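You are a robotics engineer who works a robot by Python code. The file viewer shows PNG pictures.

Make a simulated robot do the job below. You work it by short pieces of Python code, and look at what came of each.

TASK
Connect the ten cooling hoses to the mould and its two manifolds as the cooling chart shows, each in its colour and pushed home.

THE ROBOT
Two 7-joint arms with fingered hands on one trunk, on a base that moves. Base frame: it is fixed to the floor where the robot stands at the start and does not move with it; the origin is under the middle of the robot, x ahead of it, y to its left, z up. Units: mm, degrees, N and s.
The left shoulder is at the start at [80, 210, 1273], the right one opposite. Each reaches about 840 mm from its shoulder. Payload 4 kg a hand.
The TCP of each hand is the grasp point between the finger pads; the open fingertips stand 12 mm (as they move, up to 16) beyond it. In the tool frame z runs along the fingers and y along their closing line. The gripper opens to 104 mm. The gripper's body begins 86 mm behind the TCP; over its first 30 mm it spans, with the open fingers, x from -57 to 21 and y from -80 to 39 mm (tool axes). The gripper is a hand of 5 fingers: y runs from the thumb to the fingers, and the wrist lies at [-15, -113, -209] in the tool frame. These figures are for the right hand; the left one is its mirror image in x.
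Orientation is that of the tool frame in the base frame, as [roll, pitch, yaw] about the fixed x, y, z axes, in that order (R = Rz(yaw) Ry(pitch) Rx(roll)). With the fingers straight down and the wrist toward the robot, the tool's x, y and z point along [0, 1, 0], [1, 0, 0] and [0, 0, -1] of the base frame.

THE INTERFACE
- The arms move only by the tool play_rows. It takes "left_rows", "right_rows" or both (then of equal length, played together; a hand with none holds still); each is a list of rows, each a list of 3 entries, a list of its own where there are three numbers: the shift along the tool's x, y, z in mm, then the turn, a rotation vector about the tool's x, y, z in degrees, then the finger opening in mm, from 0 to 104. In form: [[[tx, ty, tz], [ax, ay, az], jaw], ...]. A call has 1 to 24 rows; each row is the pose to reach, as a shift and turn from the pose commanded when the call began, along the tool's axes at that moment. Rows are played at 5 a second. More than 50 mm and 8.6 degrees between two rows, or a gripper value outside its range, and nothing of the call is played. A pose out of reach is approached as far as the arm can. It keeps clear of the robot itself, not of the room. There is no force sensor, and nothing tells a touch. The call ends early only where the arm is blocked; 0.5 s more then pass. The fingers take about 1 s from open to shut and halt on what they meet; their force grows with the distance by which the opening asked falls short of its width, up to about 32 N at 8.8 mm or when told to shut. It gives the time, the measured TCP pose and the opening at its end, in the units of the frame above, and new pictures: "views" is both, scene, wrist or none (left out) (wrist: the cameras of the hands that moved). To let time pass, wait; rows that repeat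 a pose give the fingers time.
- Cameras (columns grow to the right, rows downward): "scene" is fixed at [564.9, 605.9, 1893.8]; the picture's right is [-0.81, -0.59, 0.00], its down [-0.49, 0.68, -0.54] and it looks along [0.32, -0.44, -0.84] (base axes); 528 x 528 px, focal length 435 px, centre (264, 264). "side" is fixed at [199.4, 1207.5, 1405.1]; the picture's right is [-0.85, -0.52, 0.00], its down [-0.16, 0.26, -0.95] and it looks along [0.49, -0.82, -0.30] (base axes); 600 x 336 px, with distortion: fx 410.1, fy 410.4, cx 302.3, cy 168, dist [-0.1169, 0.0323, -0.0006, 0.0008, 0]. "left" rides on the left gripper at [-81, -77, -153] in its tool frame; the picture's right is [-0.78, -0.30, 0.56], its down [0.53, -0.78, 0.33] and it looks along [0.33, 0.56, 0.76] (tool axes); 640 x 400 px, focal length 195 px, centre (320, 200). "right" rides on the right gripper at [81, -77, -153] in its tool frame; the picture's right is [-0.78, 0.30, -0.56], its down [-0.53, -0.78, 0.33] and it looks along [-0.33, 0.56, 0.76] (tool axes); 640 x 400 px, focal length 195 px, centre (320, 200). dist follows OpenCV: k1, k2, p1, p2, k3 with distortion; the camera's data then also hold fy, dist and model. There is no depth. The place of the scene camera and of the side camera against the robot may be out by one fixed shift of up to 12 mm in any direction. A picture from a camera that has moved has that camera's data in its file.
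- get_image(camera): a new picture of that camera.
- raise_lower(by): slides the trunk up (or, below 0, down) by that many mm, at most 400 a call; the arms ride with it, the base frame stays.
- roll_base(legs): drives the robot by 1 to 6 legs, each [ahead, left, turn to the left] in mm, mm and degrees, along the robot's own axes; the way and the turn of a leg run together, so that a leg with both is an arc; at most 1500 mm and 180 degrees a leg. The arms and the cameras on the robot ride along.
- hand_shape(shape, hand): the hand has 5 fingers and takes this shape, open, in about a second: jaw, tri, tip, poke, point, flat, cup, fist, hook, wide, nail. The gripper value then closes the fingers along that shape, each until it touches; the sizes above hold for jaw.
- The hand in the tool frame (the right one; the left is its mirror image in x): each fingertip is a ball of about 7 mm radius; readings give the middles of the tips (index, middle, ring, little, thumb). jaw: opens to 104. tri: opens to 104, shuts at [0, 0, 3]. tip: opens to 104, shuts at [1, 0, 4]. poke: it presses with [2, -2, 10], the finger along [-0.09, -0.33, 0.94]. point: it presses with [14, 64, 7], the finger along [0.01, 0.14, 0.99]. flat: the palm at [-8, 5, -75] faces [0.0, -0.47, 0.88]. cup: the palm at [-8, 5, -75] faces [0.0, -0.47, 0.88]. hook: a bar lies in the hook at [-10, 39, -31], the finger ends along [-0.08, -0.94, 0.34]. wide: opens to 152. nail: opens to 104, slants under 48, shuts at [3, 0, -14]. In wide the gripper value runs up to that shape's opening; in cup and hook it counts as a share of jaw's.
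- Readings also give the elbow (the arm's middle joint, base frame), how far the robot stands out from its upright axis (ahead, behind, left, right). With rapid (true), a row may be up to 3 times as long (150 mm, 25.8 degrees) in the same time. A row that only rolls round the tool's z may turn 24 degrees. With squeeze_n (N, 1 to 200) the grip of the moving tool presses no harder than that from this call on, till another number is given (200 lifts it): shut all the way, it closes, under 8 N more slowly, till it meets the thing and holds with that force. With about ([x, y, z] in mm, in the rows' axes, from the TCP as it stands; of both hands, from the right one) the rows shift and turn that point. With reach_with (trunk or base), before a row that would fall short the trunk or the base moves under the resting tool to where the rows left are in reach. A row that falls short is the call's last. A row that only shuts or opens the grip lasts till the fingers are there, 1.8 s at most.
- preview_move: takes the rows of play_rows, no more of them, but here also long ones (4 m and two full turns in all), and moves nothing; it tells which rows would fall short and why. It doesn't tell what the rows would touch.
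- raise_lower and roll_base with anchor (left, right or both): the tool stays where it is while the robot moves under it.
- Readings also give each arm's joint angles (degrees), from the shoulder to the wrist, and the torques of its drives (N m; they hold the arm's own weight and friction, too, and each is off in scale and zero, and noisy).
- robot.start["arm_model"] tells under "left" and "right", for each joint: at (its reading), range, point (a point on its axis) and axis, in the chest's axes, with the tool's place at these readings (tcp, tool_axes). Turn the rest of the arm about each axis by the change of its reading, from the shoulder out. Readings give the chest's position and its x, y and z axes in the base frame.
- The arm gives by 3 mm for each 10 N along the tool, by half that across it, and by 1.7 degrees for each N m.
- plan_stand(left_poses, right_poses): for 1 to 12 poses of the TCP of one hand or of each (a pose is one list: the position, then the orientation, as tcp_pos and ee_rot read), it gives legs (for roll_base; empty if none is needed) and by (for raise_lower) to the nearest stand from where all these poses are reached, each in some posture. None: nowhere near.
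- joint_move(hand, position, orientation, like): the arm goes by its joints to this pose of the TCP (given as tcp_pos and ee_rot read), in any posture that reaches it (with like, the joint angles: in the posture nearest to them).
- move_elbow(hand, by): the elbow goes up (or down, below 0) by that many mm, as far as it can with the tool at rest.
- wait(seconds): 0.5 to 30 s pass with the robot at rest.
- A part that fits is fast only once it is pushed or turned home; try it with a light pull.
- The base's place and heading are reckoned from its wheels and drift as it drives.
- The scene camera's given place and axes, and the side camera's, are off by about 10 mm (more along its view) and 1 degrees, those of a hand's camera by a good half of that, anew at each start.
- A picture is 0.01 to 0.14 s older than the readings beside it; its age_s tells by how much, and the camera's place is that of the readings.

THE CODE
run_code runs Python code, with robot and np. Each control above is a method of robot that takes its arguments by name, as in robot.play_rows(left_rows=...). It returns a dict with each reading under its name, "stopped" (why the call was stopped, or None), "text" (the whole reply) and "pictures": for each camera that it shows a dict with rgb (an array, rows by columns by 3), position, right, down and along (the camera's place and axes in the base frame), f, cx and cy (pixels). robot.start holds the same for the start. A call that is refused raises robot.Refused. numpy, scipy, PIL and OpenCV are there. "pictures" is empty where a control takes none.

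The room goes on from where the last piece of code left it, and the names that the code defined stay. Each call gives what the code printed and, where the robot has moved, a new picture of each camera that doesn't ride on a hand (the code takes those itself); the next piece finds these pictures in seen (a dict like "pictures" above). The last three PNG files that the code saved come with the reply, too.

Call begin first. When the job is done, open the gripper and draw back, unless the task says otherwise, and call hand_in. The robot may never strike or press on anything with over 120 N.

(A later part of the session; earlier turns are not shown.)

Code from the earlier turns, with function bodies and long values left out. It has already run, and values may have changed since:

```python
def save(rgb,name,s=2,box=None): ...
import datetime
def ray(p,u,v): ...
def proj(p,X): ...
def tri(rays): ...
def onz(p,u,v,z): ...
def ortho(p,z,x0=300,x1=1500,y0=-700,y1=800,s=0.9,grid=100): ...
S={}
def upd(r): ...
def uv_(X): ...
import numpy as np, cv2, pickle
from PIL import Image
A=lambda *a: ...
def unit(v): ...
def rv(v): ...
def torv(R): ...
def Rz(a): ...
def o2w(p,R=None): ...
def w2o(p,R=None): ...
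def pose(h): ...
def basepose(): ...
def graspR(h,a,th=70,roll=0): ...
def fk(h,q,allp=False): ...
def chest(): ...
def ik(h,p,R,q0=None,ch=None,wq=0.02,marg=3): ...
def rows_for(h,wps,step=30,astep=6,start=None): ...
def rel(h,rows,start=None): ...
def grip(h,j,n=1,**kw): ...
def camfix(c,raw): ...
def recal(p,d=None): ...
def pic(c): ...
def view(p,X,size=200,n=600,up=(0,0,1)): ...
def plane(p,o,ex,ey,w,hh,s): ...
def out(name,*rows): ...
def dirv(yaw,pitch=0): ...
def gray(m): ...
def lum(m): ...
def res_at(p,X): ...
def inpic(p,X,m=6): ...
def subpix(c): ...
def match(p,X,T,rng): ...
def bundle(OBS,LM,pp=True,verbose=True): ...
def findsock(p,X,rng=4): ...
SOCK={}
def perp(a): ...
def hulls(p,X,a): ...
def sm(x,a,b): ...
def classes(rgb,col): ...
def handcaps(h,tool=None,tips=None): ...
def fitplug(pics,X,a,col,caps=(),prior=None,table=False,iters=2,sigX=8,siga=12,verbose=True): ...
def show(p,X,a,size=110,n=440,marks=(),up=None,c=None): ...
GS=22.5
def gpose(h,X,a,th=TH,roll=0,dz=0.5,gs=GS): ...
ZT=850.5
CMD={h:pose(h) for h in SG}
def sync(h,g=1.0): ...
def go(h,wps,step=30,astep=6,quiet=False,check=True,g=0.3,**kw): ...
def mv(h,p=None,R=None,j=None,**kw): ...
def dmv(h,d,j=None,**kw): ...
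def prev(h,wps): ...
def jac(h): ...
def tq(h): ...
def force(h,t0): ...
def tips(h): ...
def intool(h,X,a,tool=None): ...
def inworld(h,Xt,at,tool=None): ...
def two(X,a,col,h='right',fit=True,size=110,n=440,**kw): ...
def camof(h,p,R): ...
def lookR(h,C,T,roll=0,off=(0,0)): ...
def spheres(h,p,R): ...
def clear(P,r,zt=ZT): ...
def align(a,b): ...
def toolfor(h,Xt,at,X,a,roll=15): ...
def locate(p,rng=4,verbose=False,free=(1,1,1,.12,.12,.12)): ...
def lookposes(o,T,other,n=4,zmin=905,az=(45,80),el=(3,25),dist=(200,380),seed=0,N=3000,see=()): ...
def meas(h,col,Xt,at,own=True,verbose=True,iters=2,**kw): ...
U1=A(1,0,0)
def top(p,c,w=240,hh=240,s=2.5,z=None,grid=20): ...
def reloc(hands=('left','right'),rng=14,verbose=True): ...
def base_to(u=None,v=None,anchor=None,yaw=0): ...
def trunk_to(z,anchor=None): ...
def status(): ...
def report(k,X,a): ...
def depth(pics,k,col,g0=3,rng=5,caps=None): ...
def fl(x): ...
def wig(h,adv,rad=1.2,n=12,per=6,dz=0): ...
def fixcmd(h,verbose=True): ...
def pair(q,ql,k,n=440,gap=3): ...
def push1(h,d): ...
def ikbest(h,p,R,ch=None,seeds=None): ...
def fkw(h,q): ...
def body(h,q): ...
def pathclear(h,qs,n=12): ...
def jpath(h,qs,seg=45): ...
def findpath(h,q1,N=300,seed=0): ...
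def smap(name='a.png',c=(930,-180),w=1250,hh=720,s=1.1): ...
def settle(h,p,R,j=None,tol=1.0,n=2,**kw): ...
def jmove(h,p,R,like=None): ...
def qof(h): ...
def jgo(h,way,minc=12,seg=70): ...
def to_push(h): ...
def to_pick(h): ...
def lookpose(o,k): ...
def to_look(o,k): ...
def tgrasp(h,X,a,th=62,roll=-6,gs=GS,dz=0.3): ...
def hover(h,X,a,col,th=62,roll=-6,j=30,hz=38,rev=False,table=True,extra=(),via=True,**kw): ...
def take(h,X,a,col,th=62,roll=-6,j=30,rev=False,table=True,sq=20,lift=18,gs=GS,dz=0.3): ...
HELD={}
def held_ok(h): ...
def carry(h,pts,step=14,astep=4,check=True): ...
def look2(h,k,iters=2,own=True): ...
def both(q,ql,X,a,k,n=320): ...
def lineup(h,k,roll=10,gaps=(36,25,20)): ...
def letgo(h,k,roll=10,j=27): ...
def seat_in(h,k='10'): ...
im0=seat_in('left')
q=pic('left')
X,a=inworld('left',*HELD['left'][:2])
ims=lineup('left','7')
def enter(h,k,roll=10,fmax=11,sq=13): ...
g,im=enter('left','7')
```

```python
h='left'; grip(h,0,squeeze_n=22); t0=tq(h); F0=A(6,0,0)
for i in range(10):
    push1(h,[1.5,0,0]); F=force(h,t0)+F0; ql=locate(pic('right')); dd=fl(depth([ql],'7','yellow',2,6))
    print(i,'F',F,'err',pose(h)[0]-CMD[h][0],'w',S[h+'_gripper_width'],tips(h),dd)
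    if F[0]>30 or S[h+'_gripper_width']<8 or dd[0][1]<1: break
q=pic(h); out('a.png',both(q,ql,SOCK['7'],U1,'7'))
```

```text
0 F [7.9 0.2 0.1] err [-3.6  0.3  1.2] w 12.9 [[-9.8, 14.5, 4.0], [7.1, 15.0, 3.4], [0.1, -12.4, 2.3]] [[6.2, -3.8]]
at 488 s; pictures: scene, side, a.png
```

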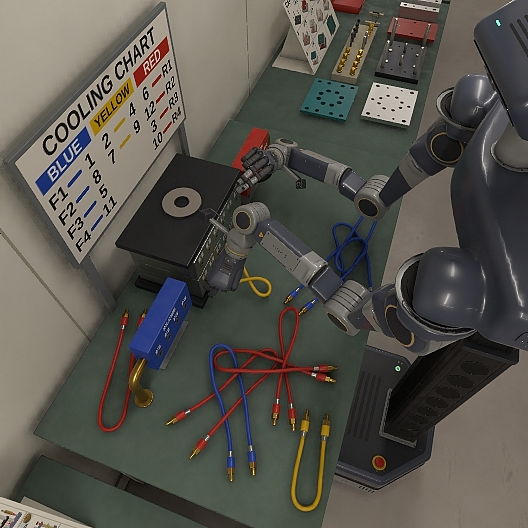

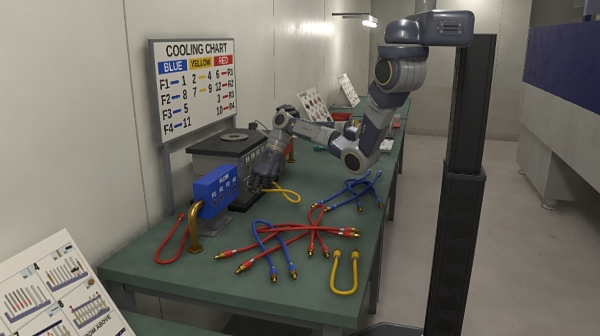

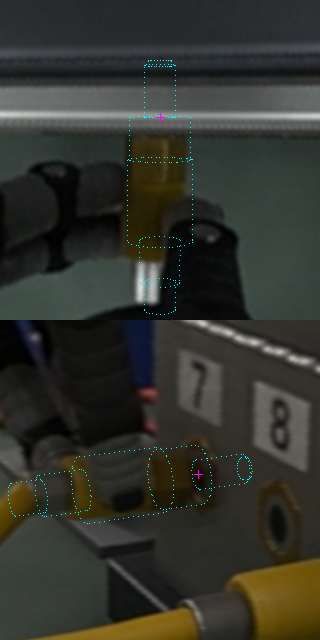

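```python
push1(h,[0,-1.2,0]); ims=[]
for i in range(10):
    push1(h,[1.5,0,0]); F=force(h,t0)+F0; ql=locate(pic('right')); dd=fl(depth([ql],'7','yellow',3,5))
    print(i,'F',F,'err',pose(h)[0]-CMD[h][0],'w',S[h+'_gripper_width'],tips(h),dd)
    ims.append(both(pic(h),ql,SOCK['7'],U1,'7'))
    if F[0]>30 or S[h+'_gripper_width']<8 or dd[0][0]<1.3: break
out('a.png',ims[-4:])
```

```text
0 F [10.8 -0.6 -0.2] err [-4.8  0.5  0.4] w 12.9 [[-8.9, 14.1, 4.4], [7.1, 15.0, 3.4], [0.1, -12.4, 2.3]] [[5.8, -1.2]]
1 F [13.7 -0.7 -0.5] err [-5.2  1.6  0. ] w 13.3 [[-8.9, 14.1, 4.4], [7.1, 15.0, 3.4], [0.1, -12.4, 2.3]] [[5.5, 0.8]]
2 F [14.6 -0.1 -0.7] err [-5.9  1.8  0.5] w 13.4 [[-8.9, 14.1, 4.4], [7.1, 15.0, 3.4], [0.1, -12.4, 2.3]] [[5.0, -1.8]]
3 F [15.9 -0.4 -1.1] err [-7.   1.6  0.2] w 13.4 [[-7.3, 14.2, 3.2], [7.1, 15.0, 3.4], [0.1, -12.4, 2.3]] [[4.2, -1.8]]
4 F [15.1 -2.2 -1.2] err [-6.   0.   0.7] w 13.4 [[-7.8, 12.7, 3.2], [8.3, 13.6, 2.4], [3.4, -11.6, 2.0]] [[4.2, -1.8]]
5 F [15.  -2.2 -1.1] err [-6.9  2.9  0.2] w 12.7 [[-8.3, 12.3, 3.4], [8.3, 13.6, 2.4], [4.3, -11.3, 2.1]] [[4.5, -0.2]]
6 F [17.6 -3.2 -2.2] err [-7.8  2.4  2.9] w 11.9 [[-7.4, 12.5, 3.2], [8.5, 13.3, 2.7], [4.3, -11.3, 2.1]] [[4.5, -1.8]]
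7 F [13.9 -3.8 -1.8] err [-6.1  1.7  1.9] w 12.2 [[-7.4, 12.5, 3.2], [8.5, 13.3, 2.7], [4.3, -11.3, 2.1]] [[2.2, 7.8]]
8 F [14.6 -4.  -2.1] err [-7.5  2.1  1.8] w 12.2 [[-7.4, 12.5, 3.2], [8.5, 13.3, 2.7], [4.3, -11.3, 2.1]] [[1.0, 7.8]]
at 493 s; pictures: scene, side, a.png
```

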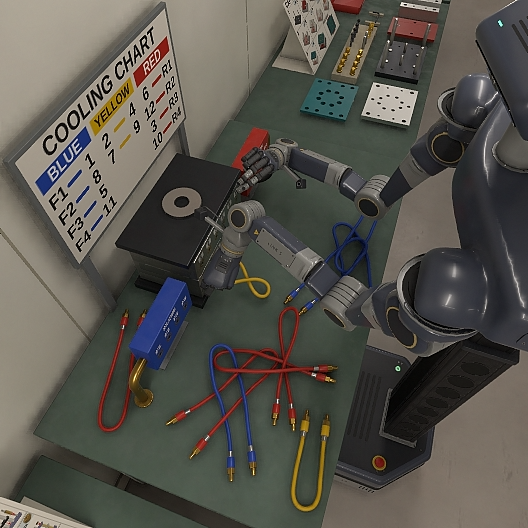

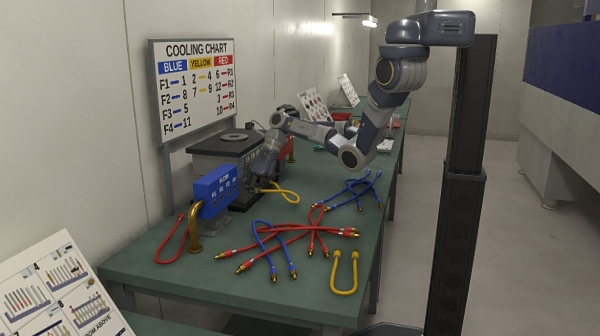

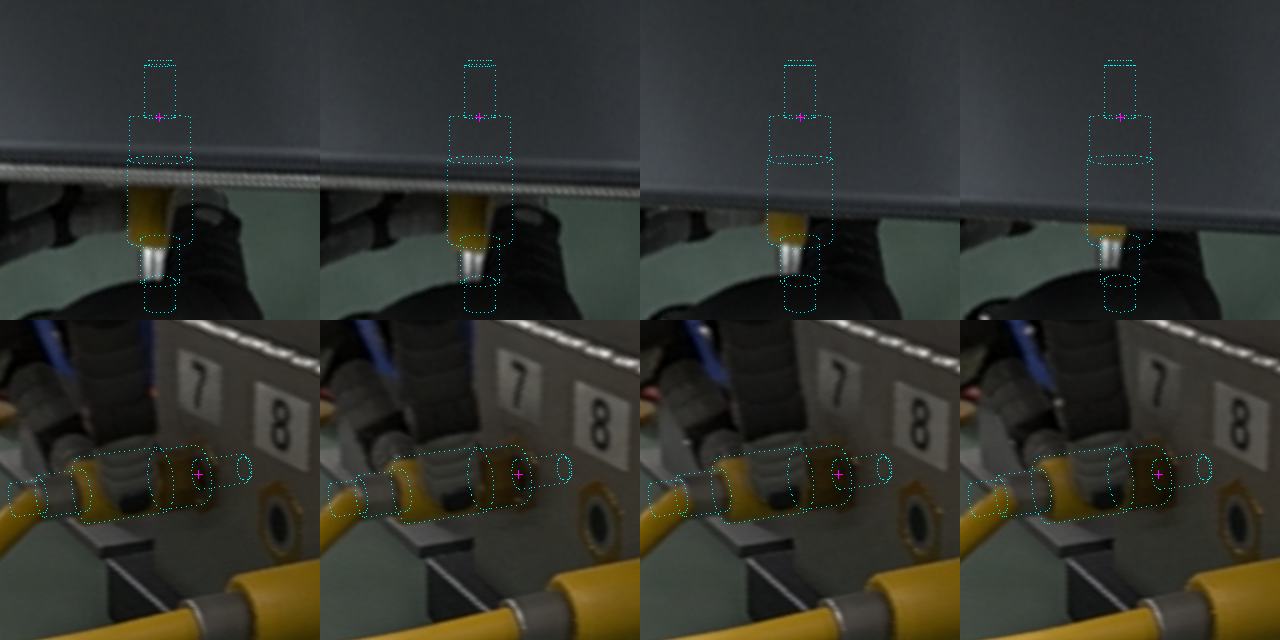

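```python
for i in range(2):
    push1(h,[1.5,0,0]); F=force(h,t0)+F0; ql=locate(pic('right')); print('F',F,'w',S[h+'_gripper_width'],fl(depth([ql],'7','yellow',1,4)))
push1(h,[-6,0,0]); push1(h,[-5,0,0]); 
for i in range(8):
    push1(h,[-2,0,0]); F=force(h,t0)+F0; ql=locate(pic('right')); dd=fl(depth([ql],'7','yellow',1,4)); print('pull F',F,'err',pose(h)[0]-CMD[h][0],'w',S[h+'_gripper_width'],dd)
    if F[0]<-11 or dd[0][0]>2.5: break
push1(h,[7,0,0]); letgo('left','7')
mv('left',SOCK['7']+A(-75,-20,55),graspR('left',U1,55,10)); q=locate(pic('left')); ql=locate(pic('right'))
print(fl(depth([q,ql],'7','yellow',1,4)),fl(depth([q,ql],'9','yellow',1,4)))
out('a.png',[pair(q,ql,'7',340,0),view(q,SOCK['8']-A(70,0,0),260,680)['rgb']])
```

```text
F [17.4 -4.2 -4.1] w 12.2 [[0.8, -2.8]]
F [19.  -3.8 -4. ] w 12.2 [[0.8, 4.8]]
pull F [-4.2 -2.6 -1.1] err [1.7 0.7 1.8] w 11.9 [[0.5, -2.8]]
pull F [-7.7 -2.9 -0.1] err [ 3.3 -0.3  2.8] w 11.9 [[0.2, -2.8]]
pull F [-12.4  -1.6  -0. ] err [4.9 0.4 1.9] w 12.0 [[0.2, -2.8]]
left at [971.3 -92.4 973.9] err [-1.6 -0.9  2.4] 0.2 w 26.2 q [-58.  24.  19.  84. -50. -99. 134.]
[[0.5, 0.5], [0.0, 0.0]] [[0.8, 0.8], [1.8, 1.2]]
at 502 s; pictures: scene, side, a.png
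```

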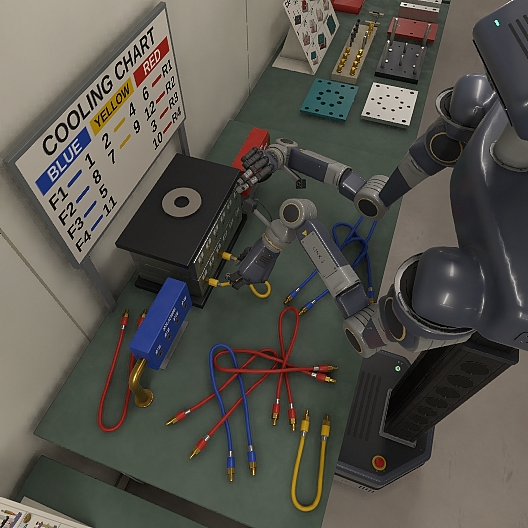

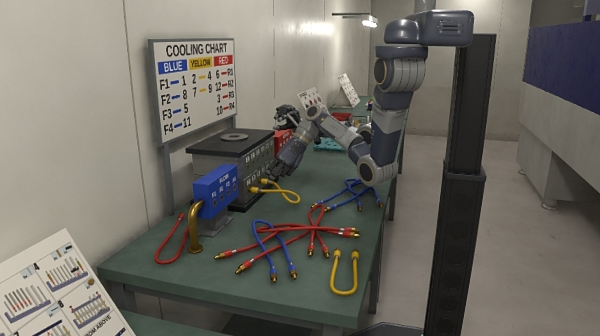

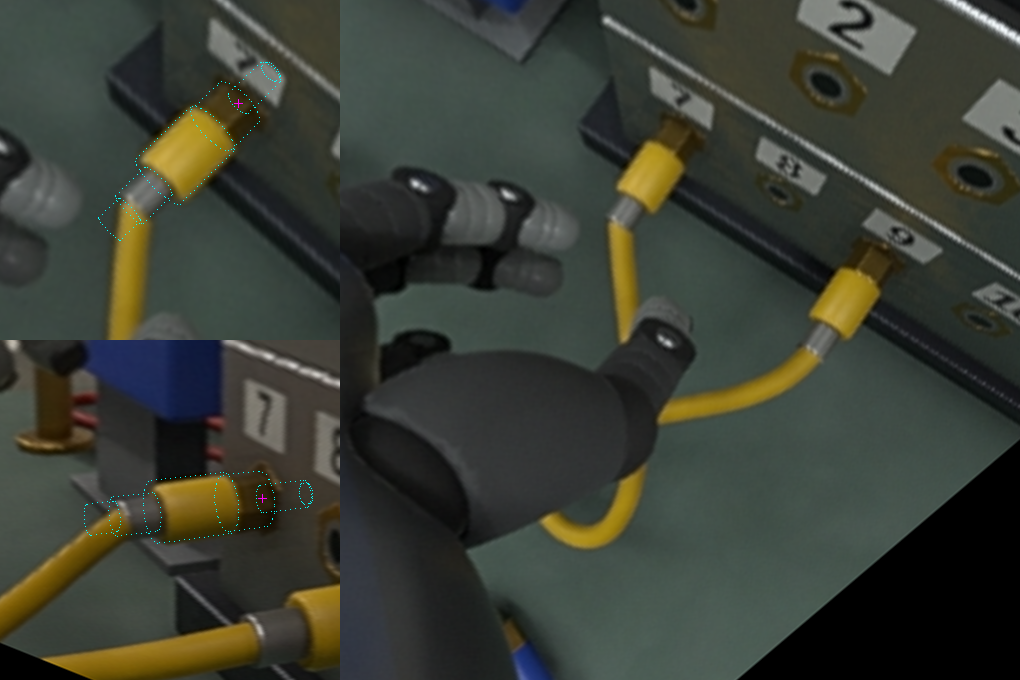

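```python
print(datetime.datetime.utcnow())
dmv('left',[-50,60,90],quiet=True); to_push('right'); to_push('left'); base_to(470,60); to_pick('right')
mv('right',[850,130,1010],graspR('right',dirv(110),72,0),30); reloc(('right',))
q=locate(pic('right')); out('a.png',[top(q,(860,230),340,340,2),top(pic('scene'),(830,150),520,450,1.51,grid=50)])
```

```text
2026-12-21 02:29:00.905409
base [468.5  69.4  -0.7] None
right at [ 852.2  129.6 1011.6] err [ 2.2 -0.4  1.6] 0.3 w 29.5 q [-16.  10. -22. 112.   7. -81.  26.]
reloc: too few labels 1
Traceback (most recent call last):
  File "code88", line 5, in <module>
    q=locate(pic('right')); out('a.png',[top(q,(860,230),340,340,2),top(pic('scene'),(830,150),520,450,1.51,grid=50)])
                            ~~~^^^^^^^^^^^^^^^^^^^^^^^^^^^^^^^^^^^^^^^^^^^^^^^^^^^^^^^^^^^^^^^^^^^^^^^^^^^^^^^^^^^^^^^
ValueError: all the input array dimensions except for the concatenation axis must match exactly, but along dimension 0, the array at index 0 has size 680 and the array at index 1 has size 679
at 524 s; pictures: scene, side
```

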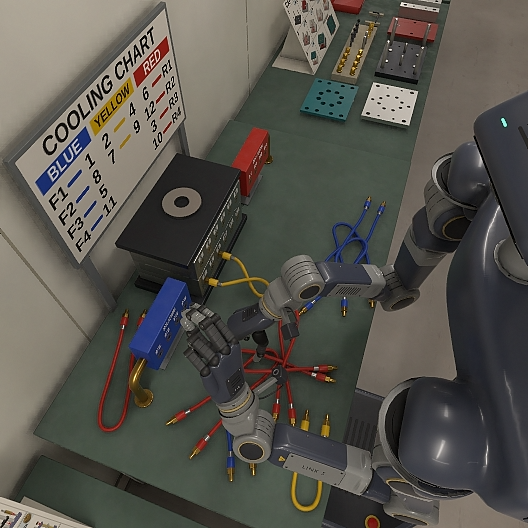

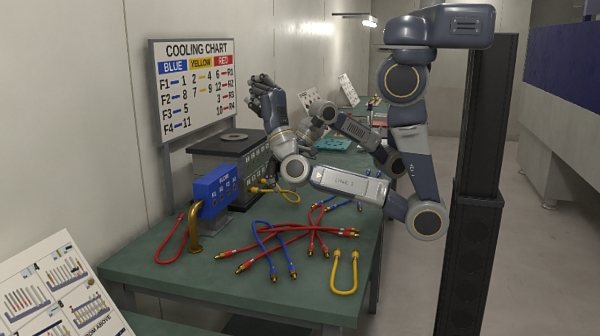

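```python
def out(name,*rows):
    rs=[]
    for r in rows:
        if isinstance(r,(list,tuple)):
            hh=max(x.shape[0] for x in r); r=np.hstack([np.pad(x,((0,hh-x.shape[0]),(0,0),(0,0))) for x in r])
        rs.append(r)
    w=max(r.shape[1] for r in rs); Image.fromarray(np.vstack([np.pad(r,((0,0),(0,w-r.shape[1]),(0,0))) for r in rs])).save(name)
PARK2=A(75,-5,0,122,-10,40,35)
def away(h): jgo(h,[PARK2],seg=90)
away('left')
mv('right',[850,170,1010],graspR('right',dirv(70),66,0),30); reloc(('right',))
q=locate(pic('right')); out('a.png',top(q,(860,230),340,340,2.2))
```

```text
right at [ 849.9  169.  1009. ] err [-0.1 -1.  -1. ] 0.5 w 29.5 q [-33.  15. -29. 105. -27. -90.  84.]
reloc [14] [1.71, 0.49, 0.24]
reloc [14] [-0.02, 0.02, 0.0]
at 528 s; pictures: scene, side, a.png
```

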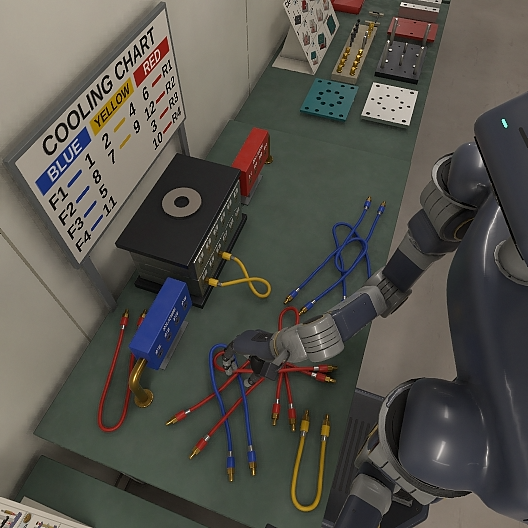

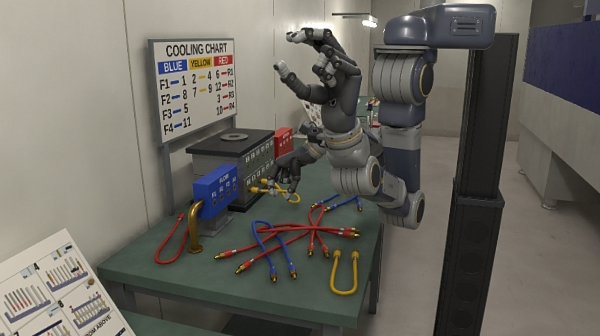

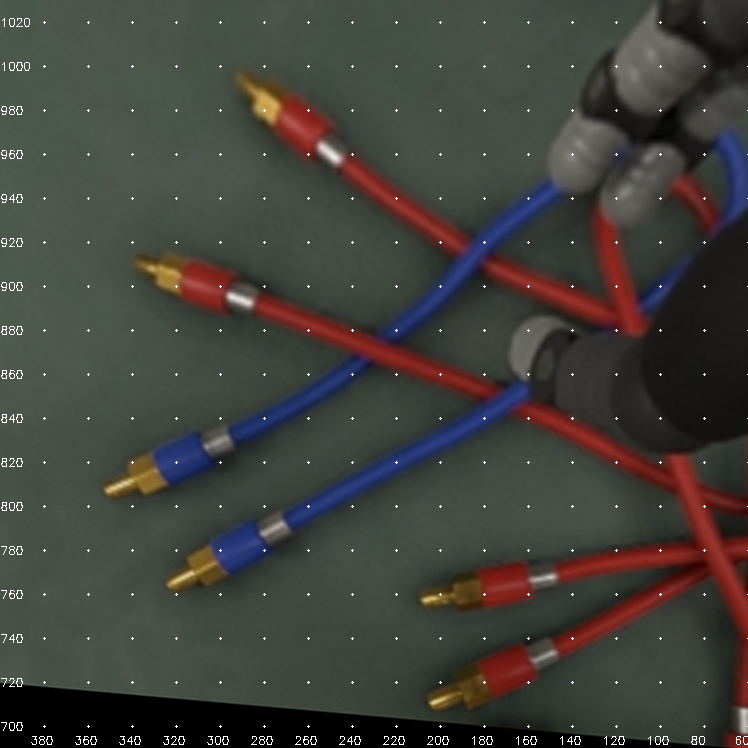

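```python
def pick(h,X,yaw,col,th=72,roll=-3,j=28,rev=False,sq=9,dz=-1.2,lift=12,**kw):
    X,a,q=hover(h,A(X[0],X[1],ZT+9.25),dirv(yaw),col,th=th,roll=roll,j=j,rev=rev,**kw)
    return [show(q,X,a,n=340)]+take(h,X,a,col,th=th,roll=roll,j=j,rev=rev,sq=sq,dz=dz,lift=lift)
ims=pick('right',(812,337),112,'blue'); out('a.png',ims)
```

```text
plug [812.2 337.2 860. ] yaw 112.8 pitch 0.5 cost 85.4
   grasp error along -0.8 side 0.7 up -1.5
   grasp error along -0.7 side 0.7 up -1.5
   grasp error along -0.1 side -2.9 up -1.8
   took: w 13.7 [[9.1, 13.0, 3.8], [-8.7, 15.1, 4.1], [0.4, -14.0, 2.8]]
   in tool: grasp pt [-1.8  2.   6.7] th 72.2 side -2.9
at 536 s; pictures: scene, side, a.png
```

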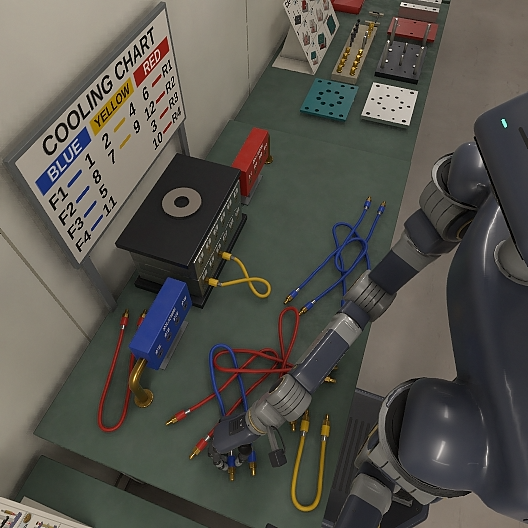

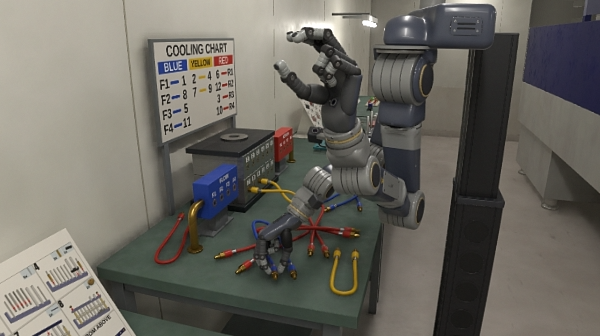

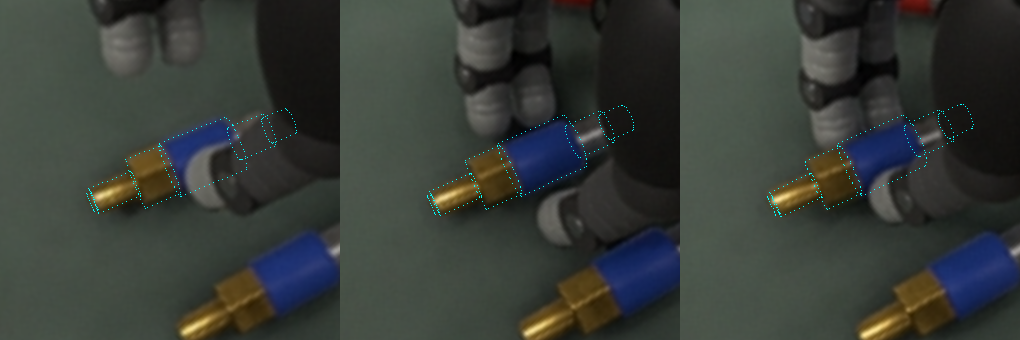

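```python
Xt,at,col=HELD['right']; HELD['right']=(A(21.4,-0.5,10.2),unit(A(.95,0,.31)),col)
for t,z in ((117,895),(108,905),(100,915),(92,935)):
    carry('right',[(A(960,100,0)+dirv(t)*283+A(0,0,z),dirv(t-12),0)],step=8)
q=pic('right'); c=A(900,280,880)
out('a.png',[view(pic('side'),c,380,560)['rgb'],view(q,c,330,560,(1,0,0))['rgb']])
```

```text
right at [837.3 329.5 897.4] err [-0.8 -0.1 -0.7] 0.2 w 13.6 q [-42.  30. -32.  66. -10. -59.  68.]
right at [873.6 345.  906.6] err [-1.9 -0.9 -1.5] 0.2 w 14.2 q [-46.  37. -29.  57. -12. -61.  78.]
right at [910.3 354.8 916.2] err [-0.2 -0.4 -1.9] 0.2 w 14.1 q [-49.  44. -28.  47. -14. -62.  85.]
right at [946.2 359.7 938.4] err [-0.3  0.1  0.3] 0.2 w 12.8 q [-51.  52. -25.  37. -15. -64.  91.]
at 543 s; pictures: scene, side, a.png
```

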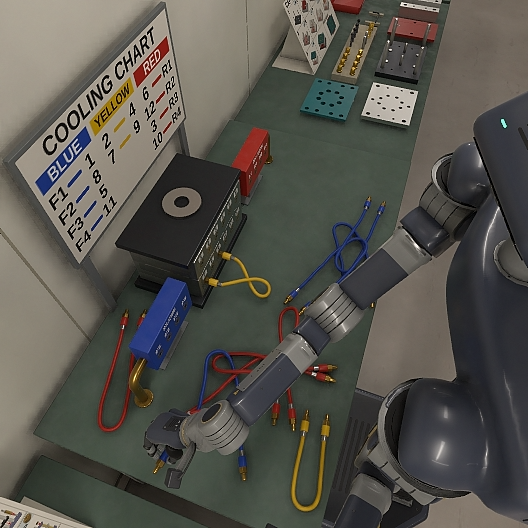

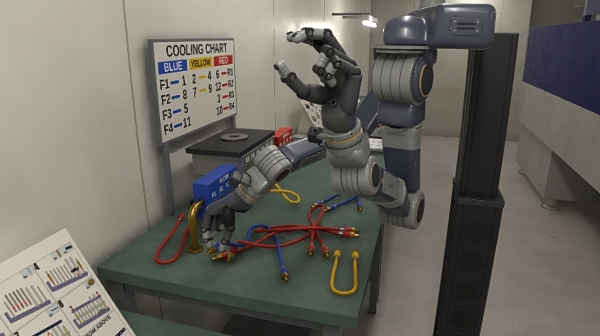

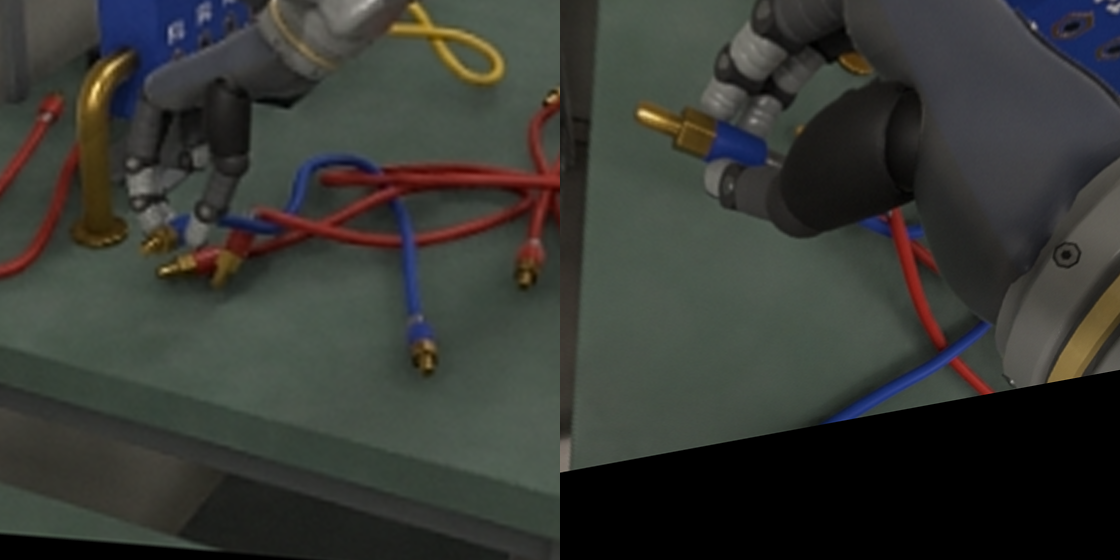

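```python
carry('right',[(A(965,365,1000),dirv(75),0)],step=8)
carry('right',[(A(985,310,1070),dirv(60),0)],step=8)
carry('right',[(A(1000,230,1120),dirv(45),0)],step=8)
c=A(920,200,930); out('a.png',[view(pic('side'),c,420,600)['rgb'],view(pic('scene'),c,420,600)['rgb']])
```

```text
right at [ 958.9  340.7 1001.4] err [-0.5 -1.4 -1.7] 0.1 w 0.0 q [-48.  54. -24.  46. -15. -76.  88.]
!! grip lost 0.0 [[8.0, 4.9, 4.4], [-9.0, 5.1, 4.3], [-0.3, -2.4, 2.3]]
Traceback (most recent call last):
  File "code92", line 2, in <module>
    carry('right',[(A(965,365,1000),dirv(75),0)],step=8)
    ~~~~~^^^^^^^^^^^^^^^^^^^^^^^^^^^^^^^^^^^^^^^^^^^^^^^
RuntimeError: grip lost
at 546 s; pictures: scene, side
```

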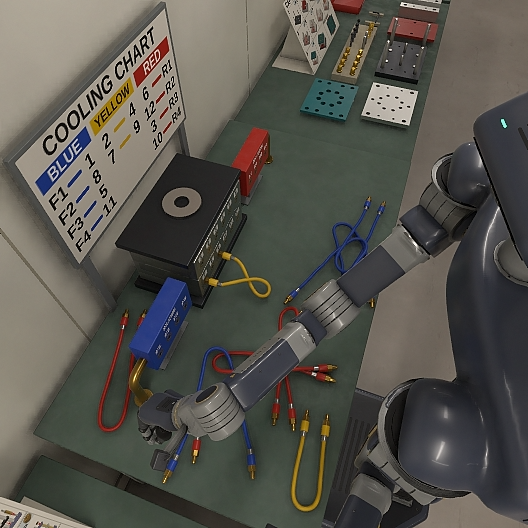

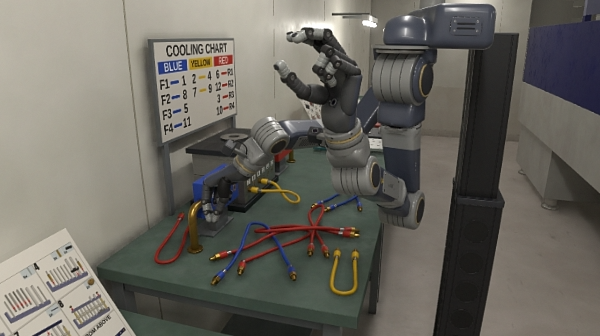

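```python
HELD.clear(); grip('right',28)
mv('right',[900,170,1020],graspR('right',dirv(80),68,0),30)
q=locate(pic('right')); out('a.png',top(q,(880,250),340,300,2.4))
```

```text
right at [ 899.   172.2 1018.9] err [-1.   2.2 -1.1] 0.2 w 29.0 q [-28.  21. -25. 100. -16. -85.  68.]
at 549 s; pictures: scene, side, a.png
```

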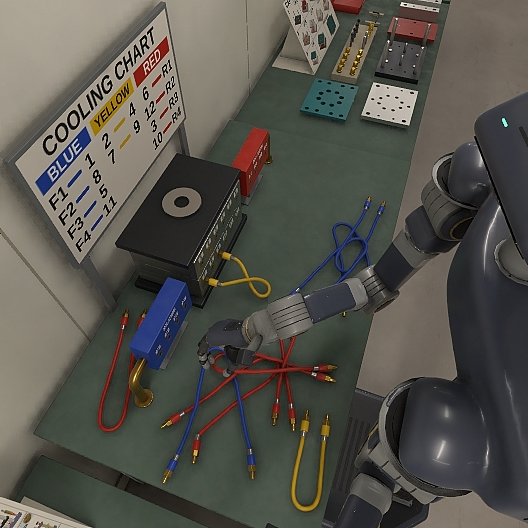

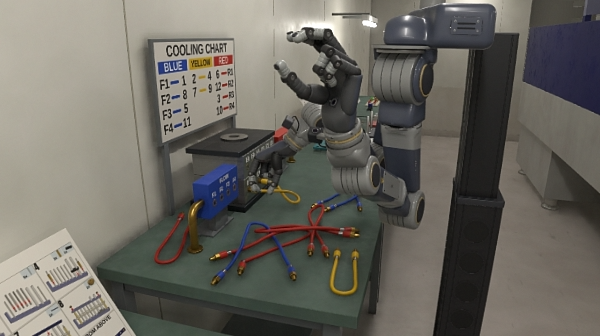

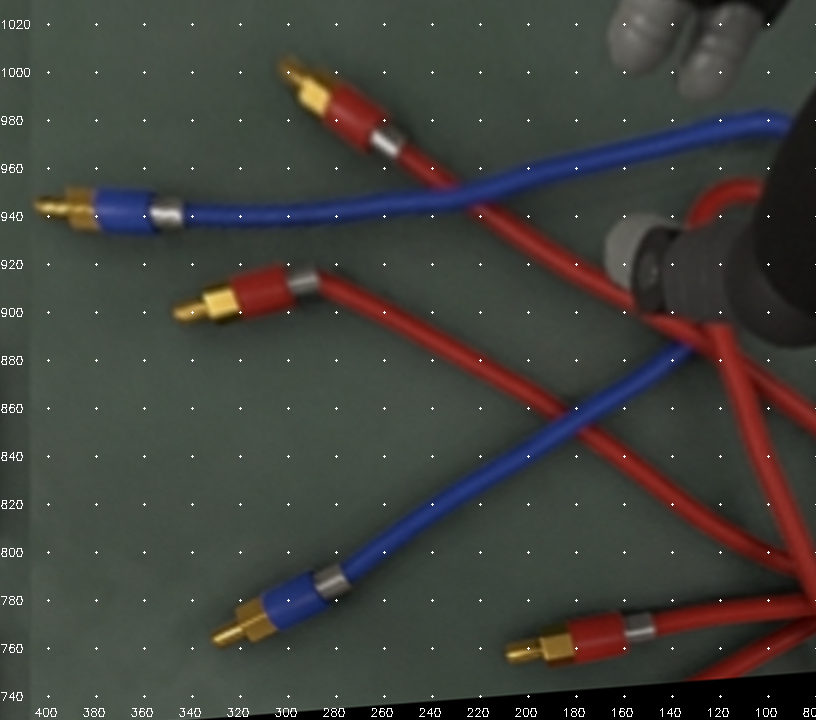

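```python
def take(h,X,a,col,th=82,roll=0,j=28,rev=False,table=True,sq=14,lift=12,gs=GS,dz=-2.2):
    g=-1 if rev else 1; R=graspR(h,a*g,th,roll); p=X-a*gs+A(0,0,dz)-R@A(0,0,3.5)
    go(h,[(p+A(0,0,14),R,j),(p,R,j)],step=9,g=0,quiet=True)
    for it in range(3):
        q=locate(pic(h)); tool=q['tool']
        X1,a1=fitplug([q],X,a,col,caps=handcaps(h,tool),table=table,iters=1,verbose=False,sigX=8 if table else 1.5)
        if table: a1=unit(a1*A(1,1,0)); X1[2]=ZT+9.25
        e=X1-a1*gs-(tool[0]+tool[1]@A(0,0,3.5)); ea=e@a1; el=e@unit(np.cross([0,0,1],a1))
        print('   grasp error along %.1f side %.1f, plug above tips %.1f'%(ea,el,e[2]))
        low=e[2]<(0.3 if it==0 else -0.8)
        if it==2 or (abs(ea)<2.5 and abs(el)<2.2 and not low): break
        d=np.clip(e*A(.7,.7,0),-4,4)+A(0,0,-1.3 if low else 0)
        go(h,[(CMD[h][0]+d+A(0,0,2.5),CMD[h][1],None),(CMD[h][0]+d,CMD[h][1],None)],g=0,quiet=True,check=False)
    i0=show(q,X1,a1,n=340)
    grip(h,0,n=2,squeeze_n=sq); Xt,at=intool(h,X1,a1,tool); g0=Xt-at*gs; Xt=Xt-A(0,g0[1]+.5,0)
    if lift: dmv(h,[0,0,lift+2],step=5,g=0,quiet=True,check=False)
    print('   took: span %.1f'%span(h),tips(h))
    q=pic(h); X2,a2=inworld(h,Xt,at); HELD[h]=(Xt,at,col)
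    return [i0,show(q,X2,a2,n=340)]
def span(h): t=A(tips(h)); return (t[0,1]+t[1,1])/2-t[2,1]
def pick(h,X,yaw,col,th=82,roll=0,j=28,rev=False,sq=14,dz=-2.2,lift=12,gs=23.5,**kw):
    X,a,q=hover(h,A(X[0],X[1],ZT+9.25),dirv(yaw),col,th=th,roll=roll,j=j,rev=rev,**kw)
    return [show(q,X,a,n=340)]+take(h,X,a,col,th=th,roll=roll,j=j,rev=rev,sq=sq,dz=dz,lift=lift,gs=gs)
def carry(h,pts,step=10,astep=3.5,check=True,minspan=22.5):
    Xt,at,col=HELD[h]; wps=[toolfor(h,Xt,at,X,a,roll)+(None,) for X,a,roll in pts]; log=[]
    if check:
        t=prev(h,wps)
        if not t.startswith('every row'): print('PREVIEW',t[:500]); raise RuntimeError('not in reach')
    for w in wps:
        go(h,[w],step=step,astep=astep,check=False,g=0.1,quiet=True); log.append(round(span(h),1))
        if log[-1]<minspan: print('spans',log,tips(h),'at',pose(h)[0]); raise RuntimeError('grip slipping')
    print('   spans',[float(x) for x in log],'at',pose(h)[0],'q',qof(h).round(0))
base_to(478,100); ims=pick('right',(943,391),87,'blue'); out('a.png',ims)
if span('right')>26:
    carry('right',[(A(950,370,925),dirv(85,12),0),(A(958,335,990),dirv(80,28),0),(A(968,280,1050),dirv(72,40),0),(A(985,190,1100),dirv(50,45),5),(A(995,70,1100),dirv(28,45),10)])
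```

```text
base [476.1 100.7  -0.3] None
plug [943.4 387.  858.6] yaw 84.7 pitch -2.3 cost 63.8
   grasp error along 1.2 side 1.7, plug above tips -1.7
   grasp error along 0.2 side -0.8, plug above tips 0.4
   took: span 26.9 [[9.0, 10.1, 3.6], [-8.0, 12.8, 2.8], [-0.3, -15.5, 3.2]]
   spans [27.0, 27.0, 28.4, 28.8, 29.0] at [ 979.8   59.9 1086.4] q [-25.  10. -11. 114. -32. -79. 109.]
at 568 s; pictures: scene, side, a.png
```

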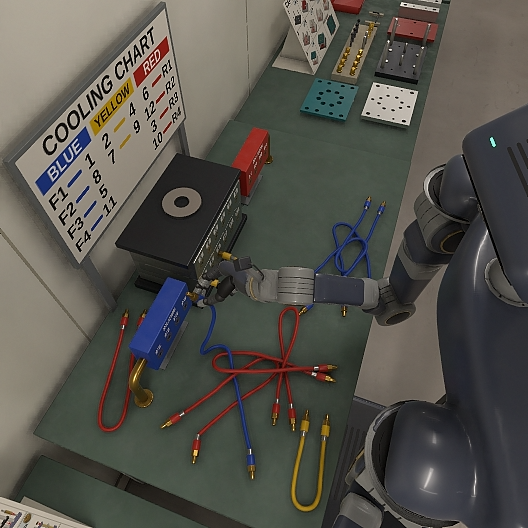

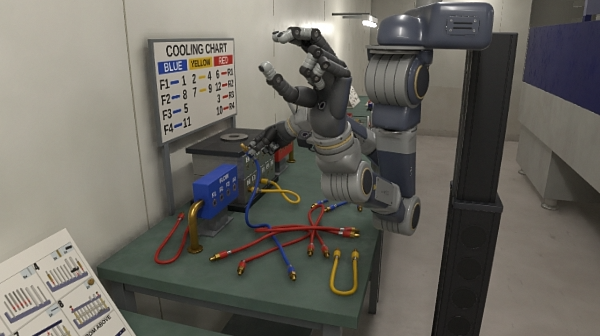

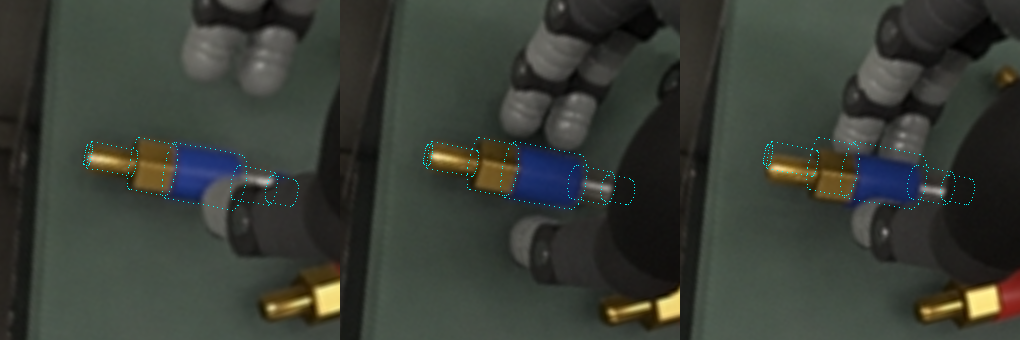

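```python
carry('right',[(A(995,-50,1065),dirv(5,38),10),(A(995,-130,1020),dirv(-8,25),10)])
base_to(478,-70,anchor='right'); print(span('right'))
carry('right',[(A(992,-210,975),dirv(-12,12),10),(A(985,-255,935),dirv(-4,3),12)])
base_to(478,-205,anchor='right'); print(span('right'))
carry('right',[(SOCK['11']-A(70,0,0),U1,15)])
to_push('left'); to_look('left','11'); reloc()
ims=lineup('right','11',roll=15,gaps=(68,66)); out('a.png',ims+[view(pic('side'),A(920,-80,900),500,640)['rgb']])
```

```text
spans [28.8, 26.6] at [ 970.6 -130.5 1012. ] q [-15.  14.  -0. 105. -37. -99. 112.]
base [478.3 -78.3  -0.2] None
26.799999999999997
spans [np.float64(25.6), np.float64(5.9)] [[8.6, 3.0, 4.4], [-9.7, 3.2, 2.3], [-1.1, -2.8, 1.3]] at [ 961.3 -255.8  936.4]
Traceback (most recent call last):
  File "code95", line 4, in <module>
    carry('right',[(A(992,-210,975),dirv(-12,12),10),(A(985,-255,935),dirv(-4,3),12)])
    ~~~~~^^^^^^^^^^^^^^^^^^^^^^^^^^^^^^^^^^^^^^^^^^^^^^^^^^^^^^^^^^^^^^^^^^^^^^^^^^^^^
  File "code94", line 32, in carry
    if log[-1]<minspan: print('spans',log,tips(h),'at',pose(h)[0]); raise RuntimeError('grip slipping')
                                                                    ^^^^^^^^^^^^^^^^^^^^^^^^^^^^^^^^^^^
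RuntimeError: grip slipping
at 582 s; pictures: scene, side
```

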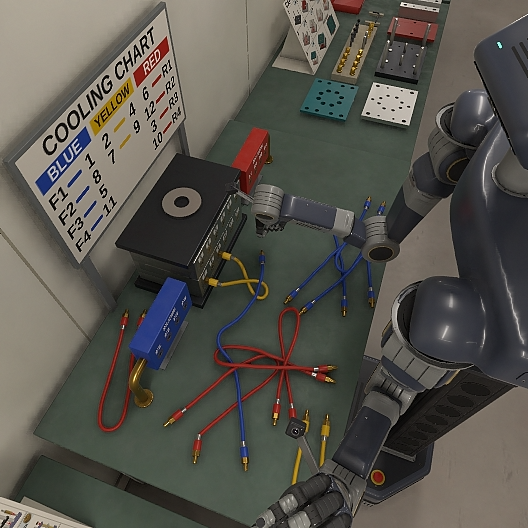

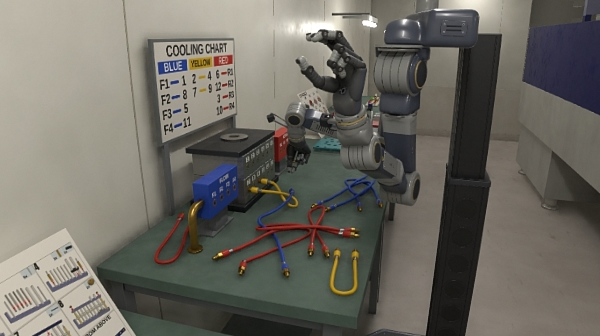

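```python
HELD.clear(); grip('right',28); dmv('right',[-30,-40,100],quiet=True)
q=locate(pic('right')); i0=top(q,(900,-130),360,280,2)
to_push('right'); away('right'); to_pick('left')
mv('left',[900,-90,1010],graspR('left',dirv(-70),66,0),28); reloc(('left',),verbose=False)
q2=locate(pic('left')); out('a.png',[i0,top(q2,(900,-160),300,280,2)])
```

```text
left at [ 901.4  -89.8 1009.6] err [ 1.4  0.2 -0.4] 0.2 w 26.2 q [-14.   6. -28. 114. -20. -82.  67.]
at 608 s; pictures: scene, side, a.png
```

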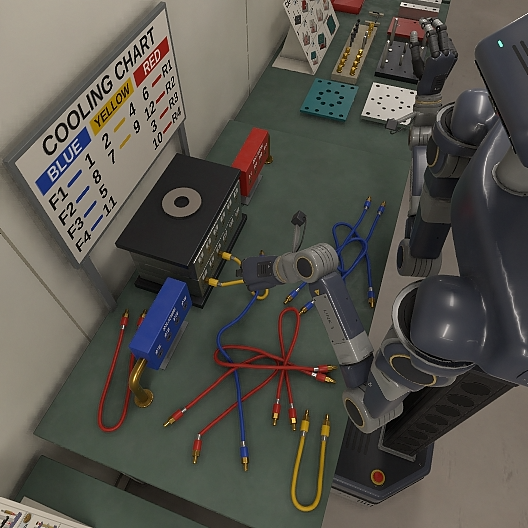

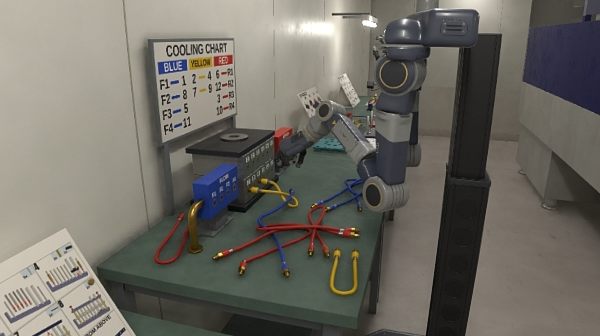

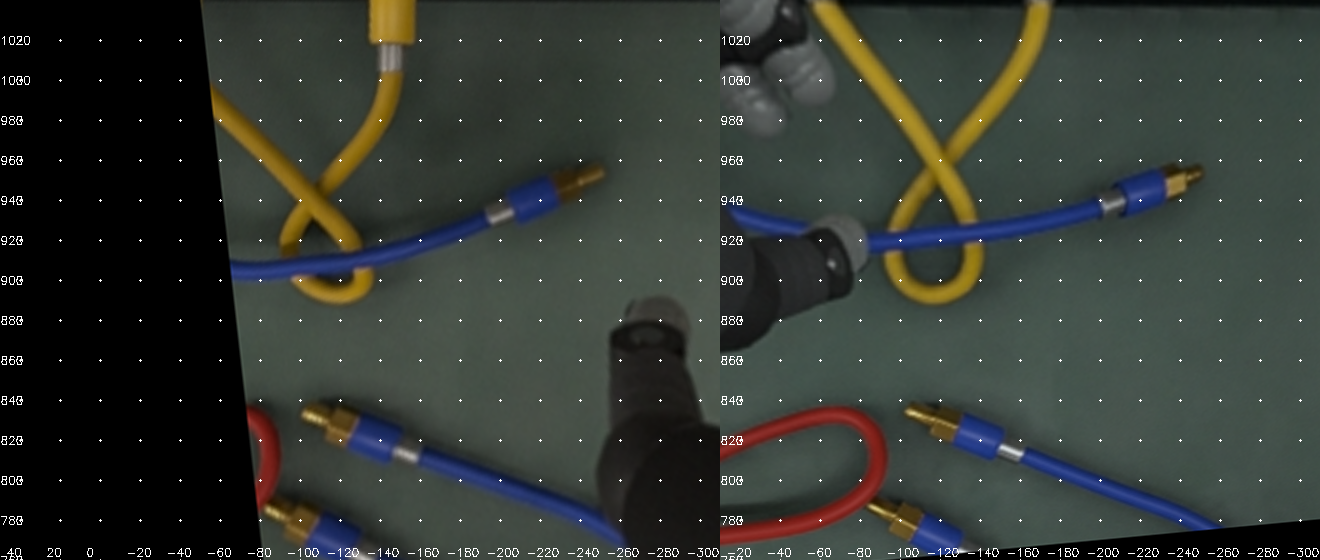

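```python
import inspect
status()
smap('a.png')
q2=locate(pic('left'))
X,a=fitplug([q,q2],A(951,-240,ZT+10),dirv(-72),'blue',table=False)
print(X,a,np.degrees(np.arctan2(a[1],a[0])),np.degrees(np.arcsin(a[2])))
out('b.png',[show(q,X,a,n=440),show(q2,X,a,n=440)],[top(q2,(900,-200),360,260,2.4)])
out('c.png',q2['rgb'],q['rgb'])
```

```text
right [ 694.1 -589.  1387.2] q [ 72.  -5.   3. 122.  -9.  40.  34.] elbow [ 543.6 -242.1 1032.7]
left [ 901.5  -88.1 1009.6] q [-14.   6. -28. 114. -20. -82.  67.] elbow [ 575.4  138.3 1029.6]
plug [ 949.3 -237.5  858.9] yaw -67.9 pitch -16.3 cost 97.4
[ 949.3 -237.5  858.9] [ 0.4 -0.9 -0.3] -67.86855024047145 -16.3197700482842
at 608 s; pictures: a.png, b.png, c.png
```

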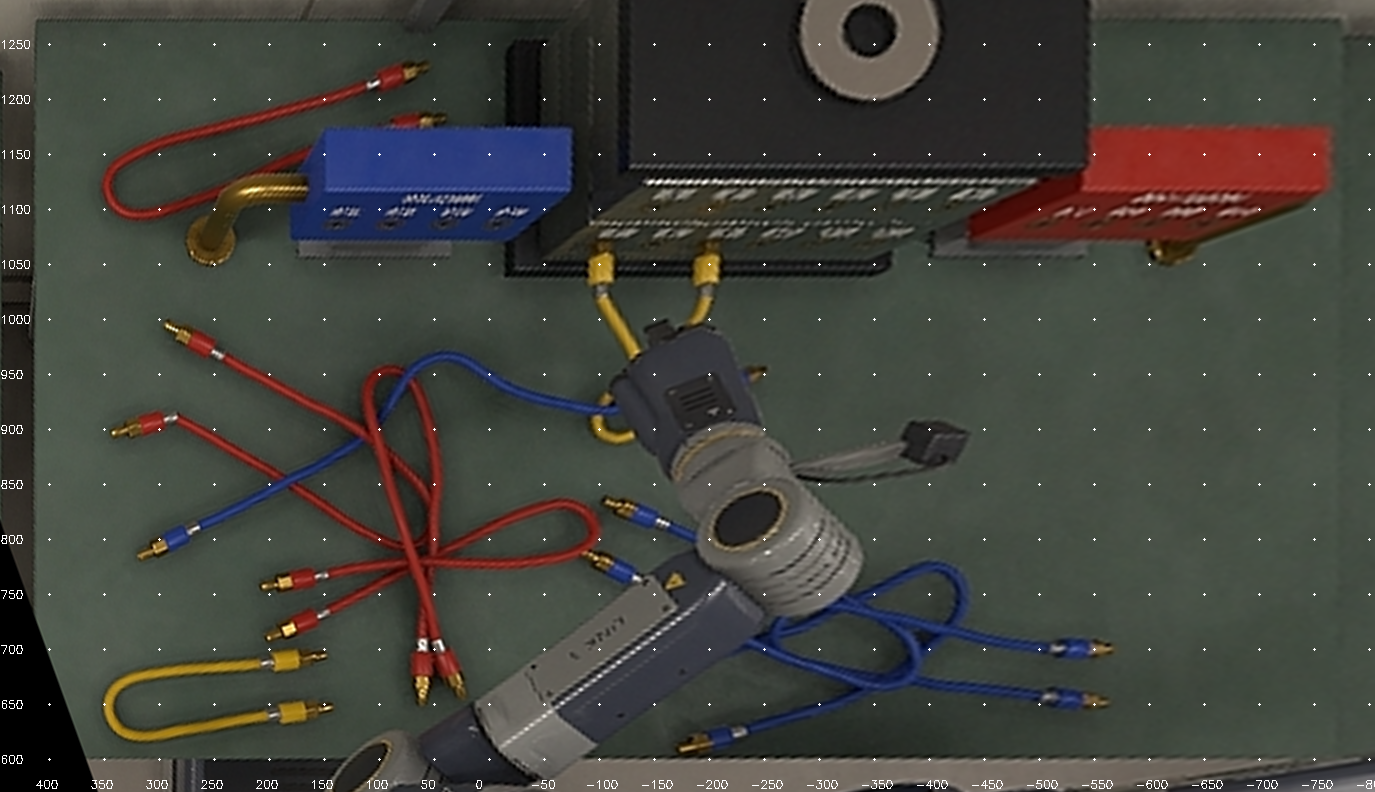

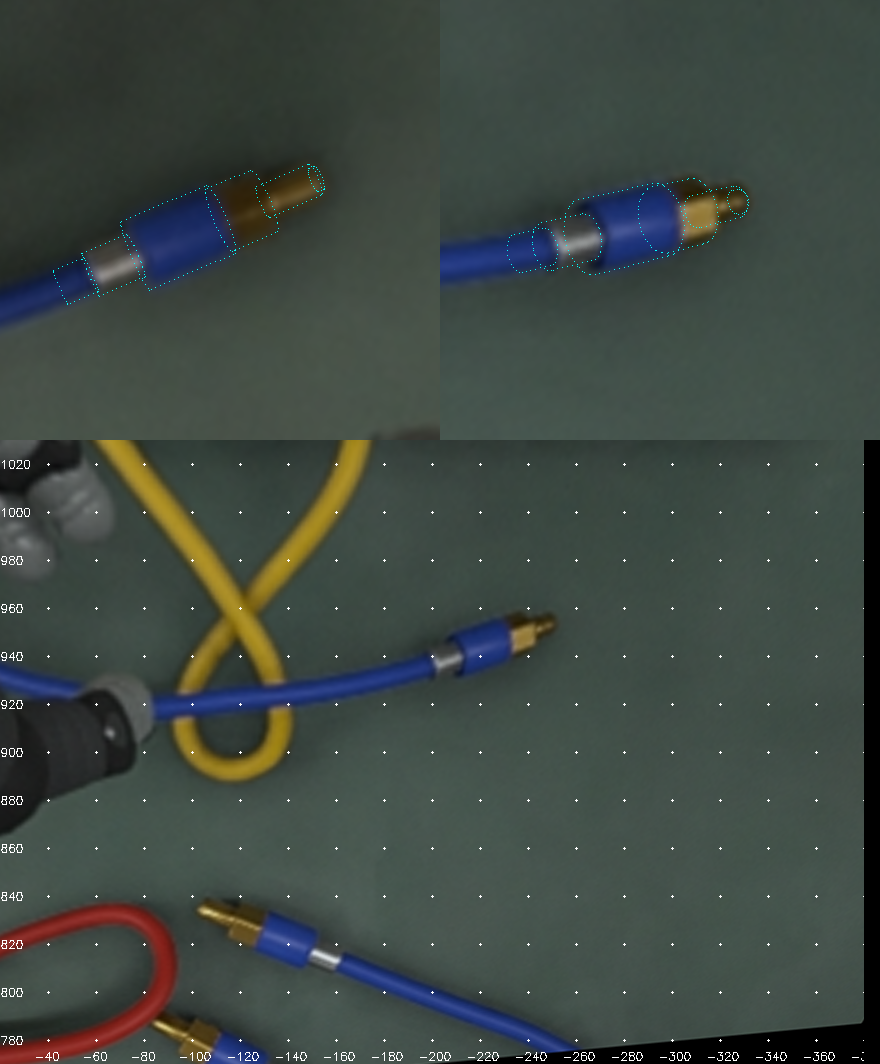

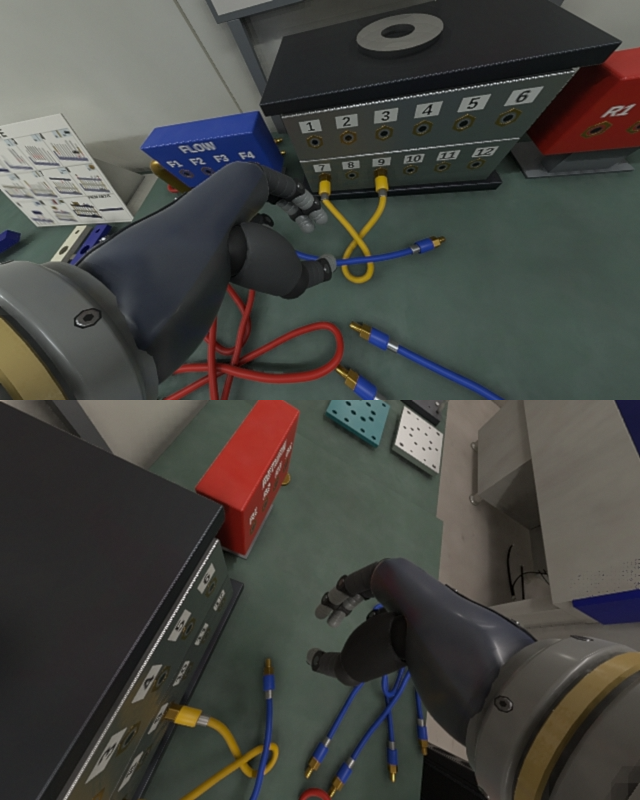

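```python
X0,a0=X.copy(),a.copy()
base_to(478,-255)
reloc(('left',))
status()
X,a,q=hover('left',X0,a0,'blue',th=72,roll=0,j=28,table=False)
print(X,a,qof('left'))
out('a.png',[show(q,X,a,n=400),q['rgb']])
```

```text
base [ 475.  -257.3   -0.5] None
reloc [16] [0.46, 0.54, 0.01]
reloc [16] [0.02, 0.01, 0.0]
right [ 696.5 -766.9 1387.7] q [ 72.  -5.   3. 122.  -9.  40.  34.] elbow [ 541.5 -418.2 1035.4]
left [ 900.6 -265.1 1010.5] q [-14.   6. -28. 114. -20. -82.  66.] elbow [ 575.1  -38.8 1030.3]
plug [ 951.4 -233.3  851.2] yaw -66.5 pitch -16.7 cost 38.7
[ 951.4 -233.3  851.2] [ 0.4 -0.9 -0.3] [-12.6  12.9 -27.7  90.2 -25.8 -82.6  62.7]
at 612 s; pictures: scene, side, a.png
```

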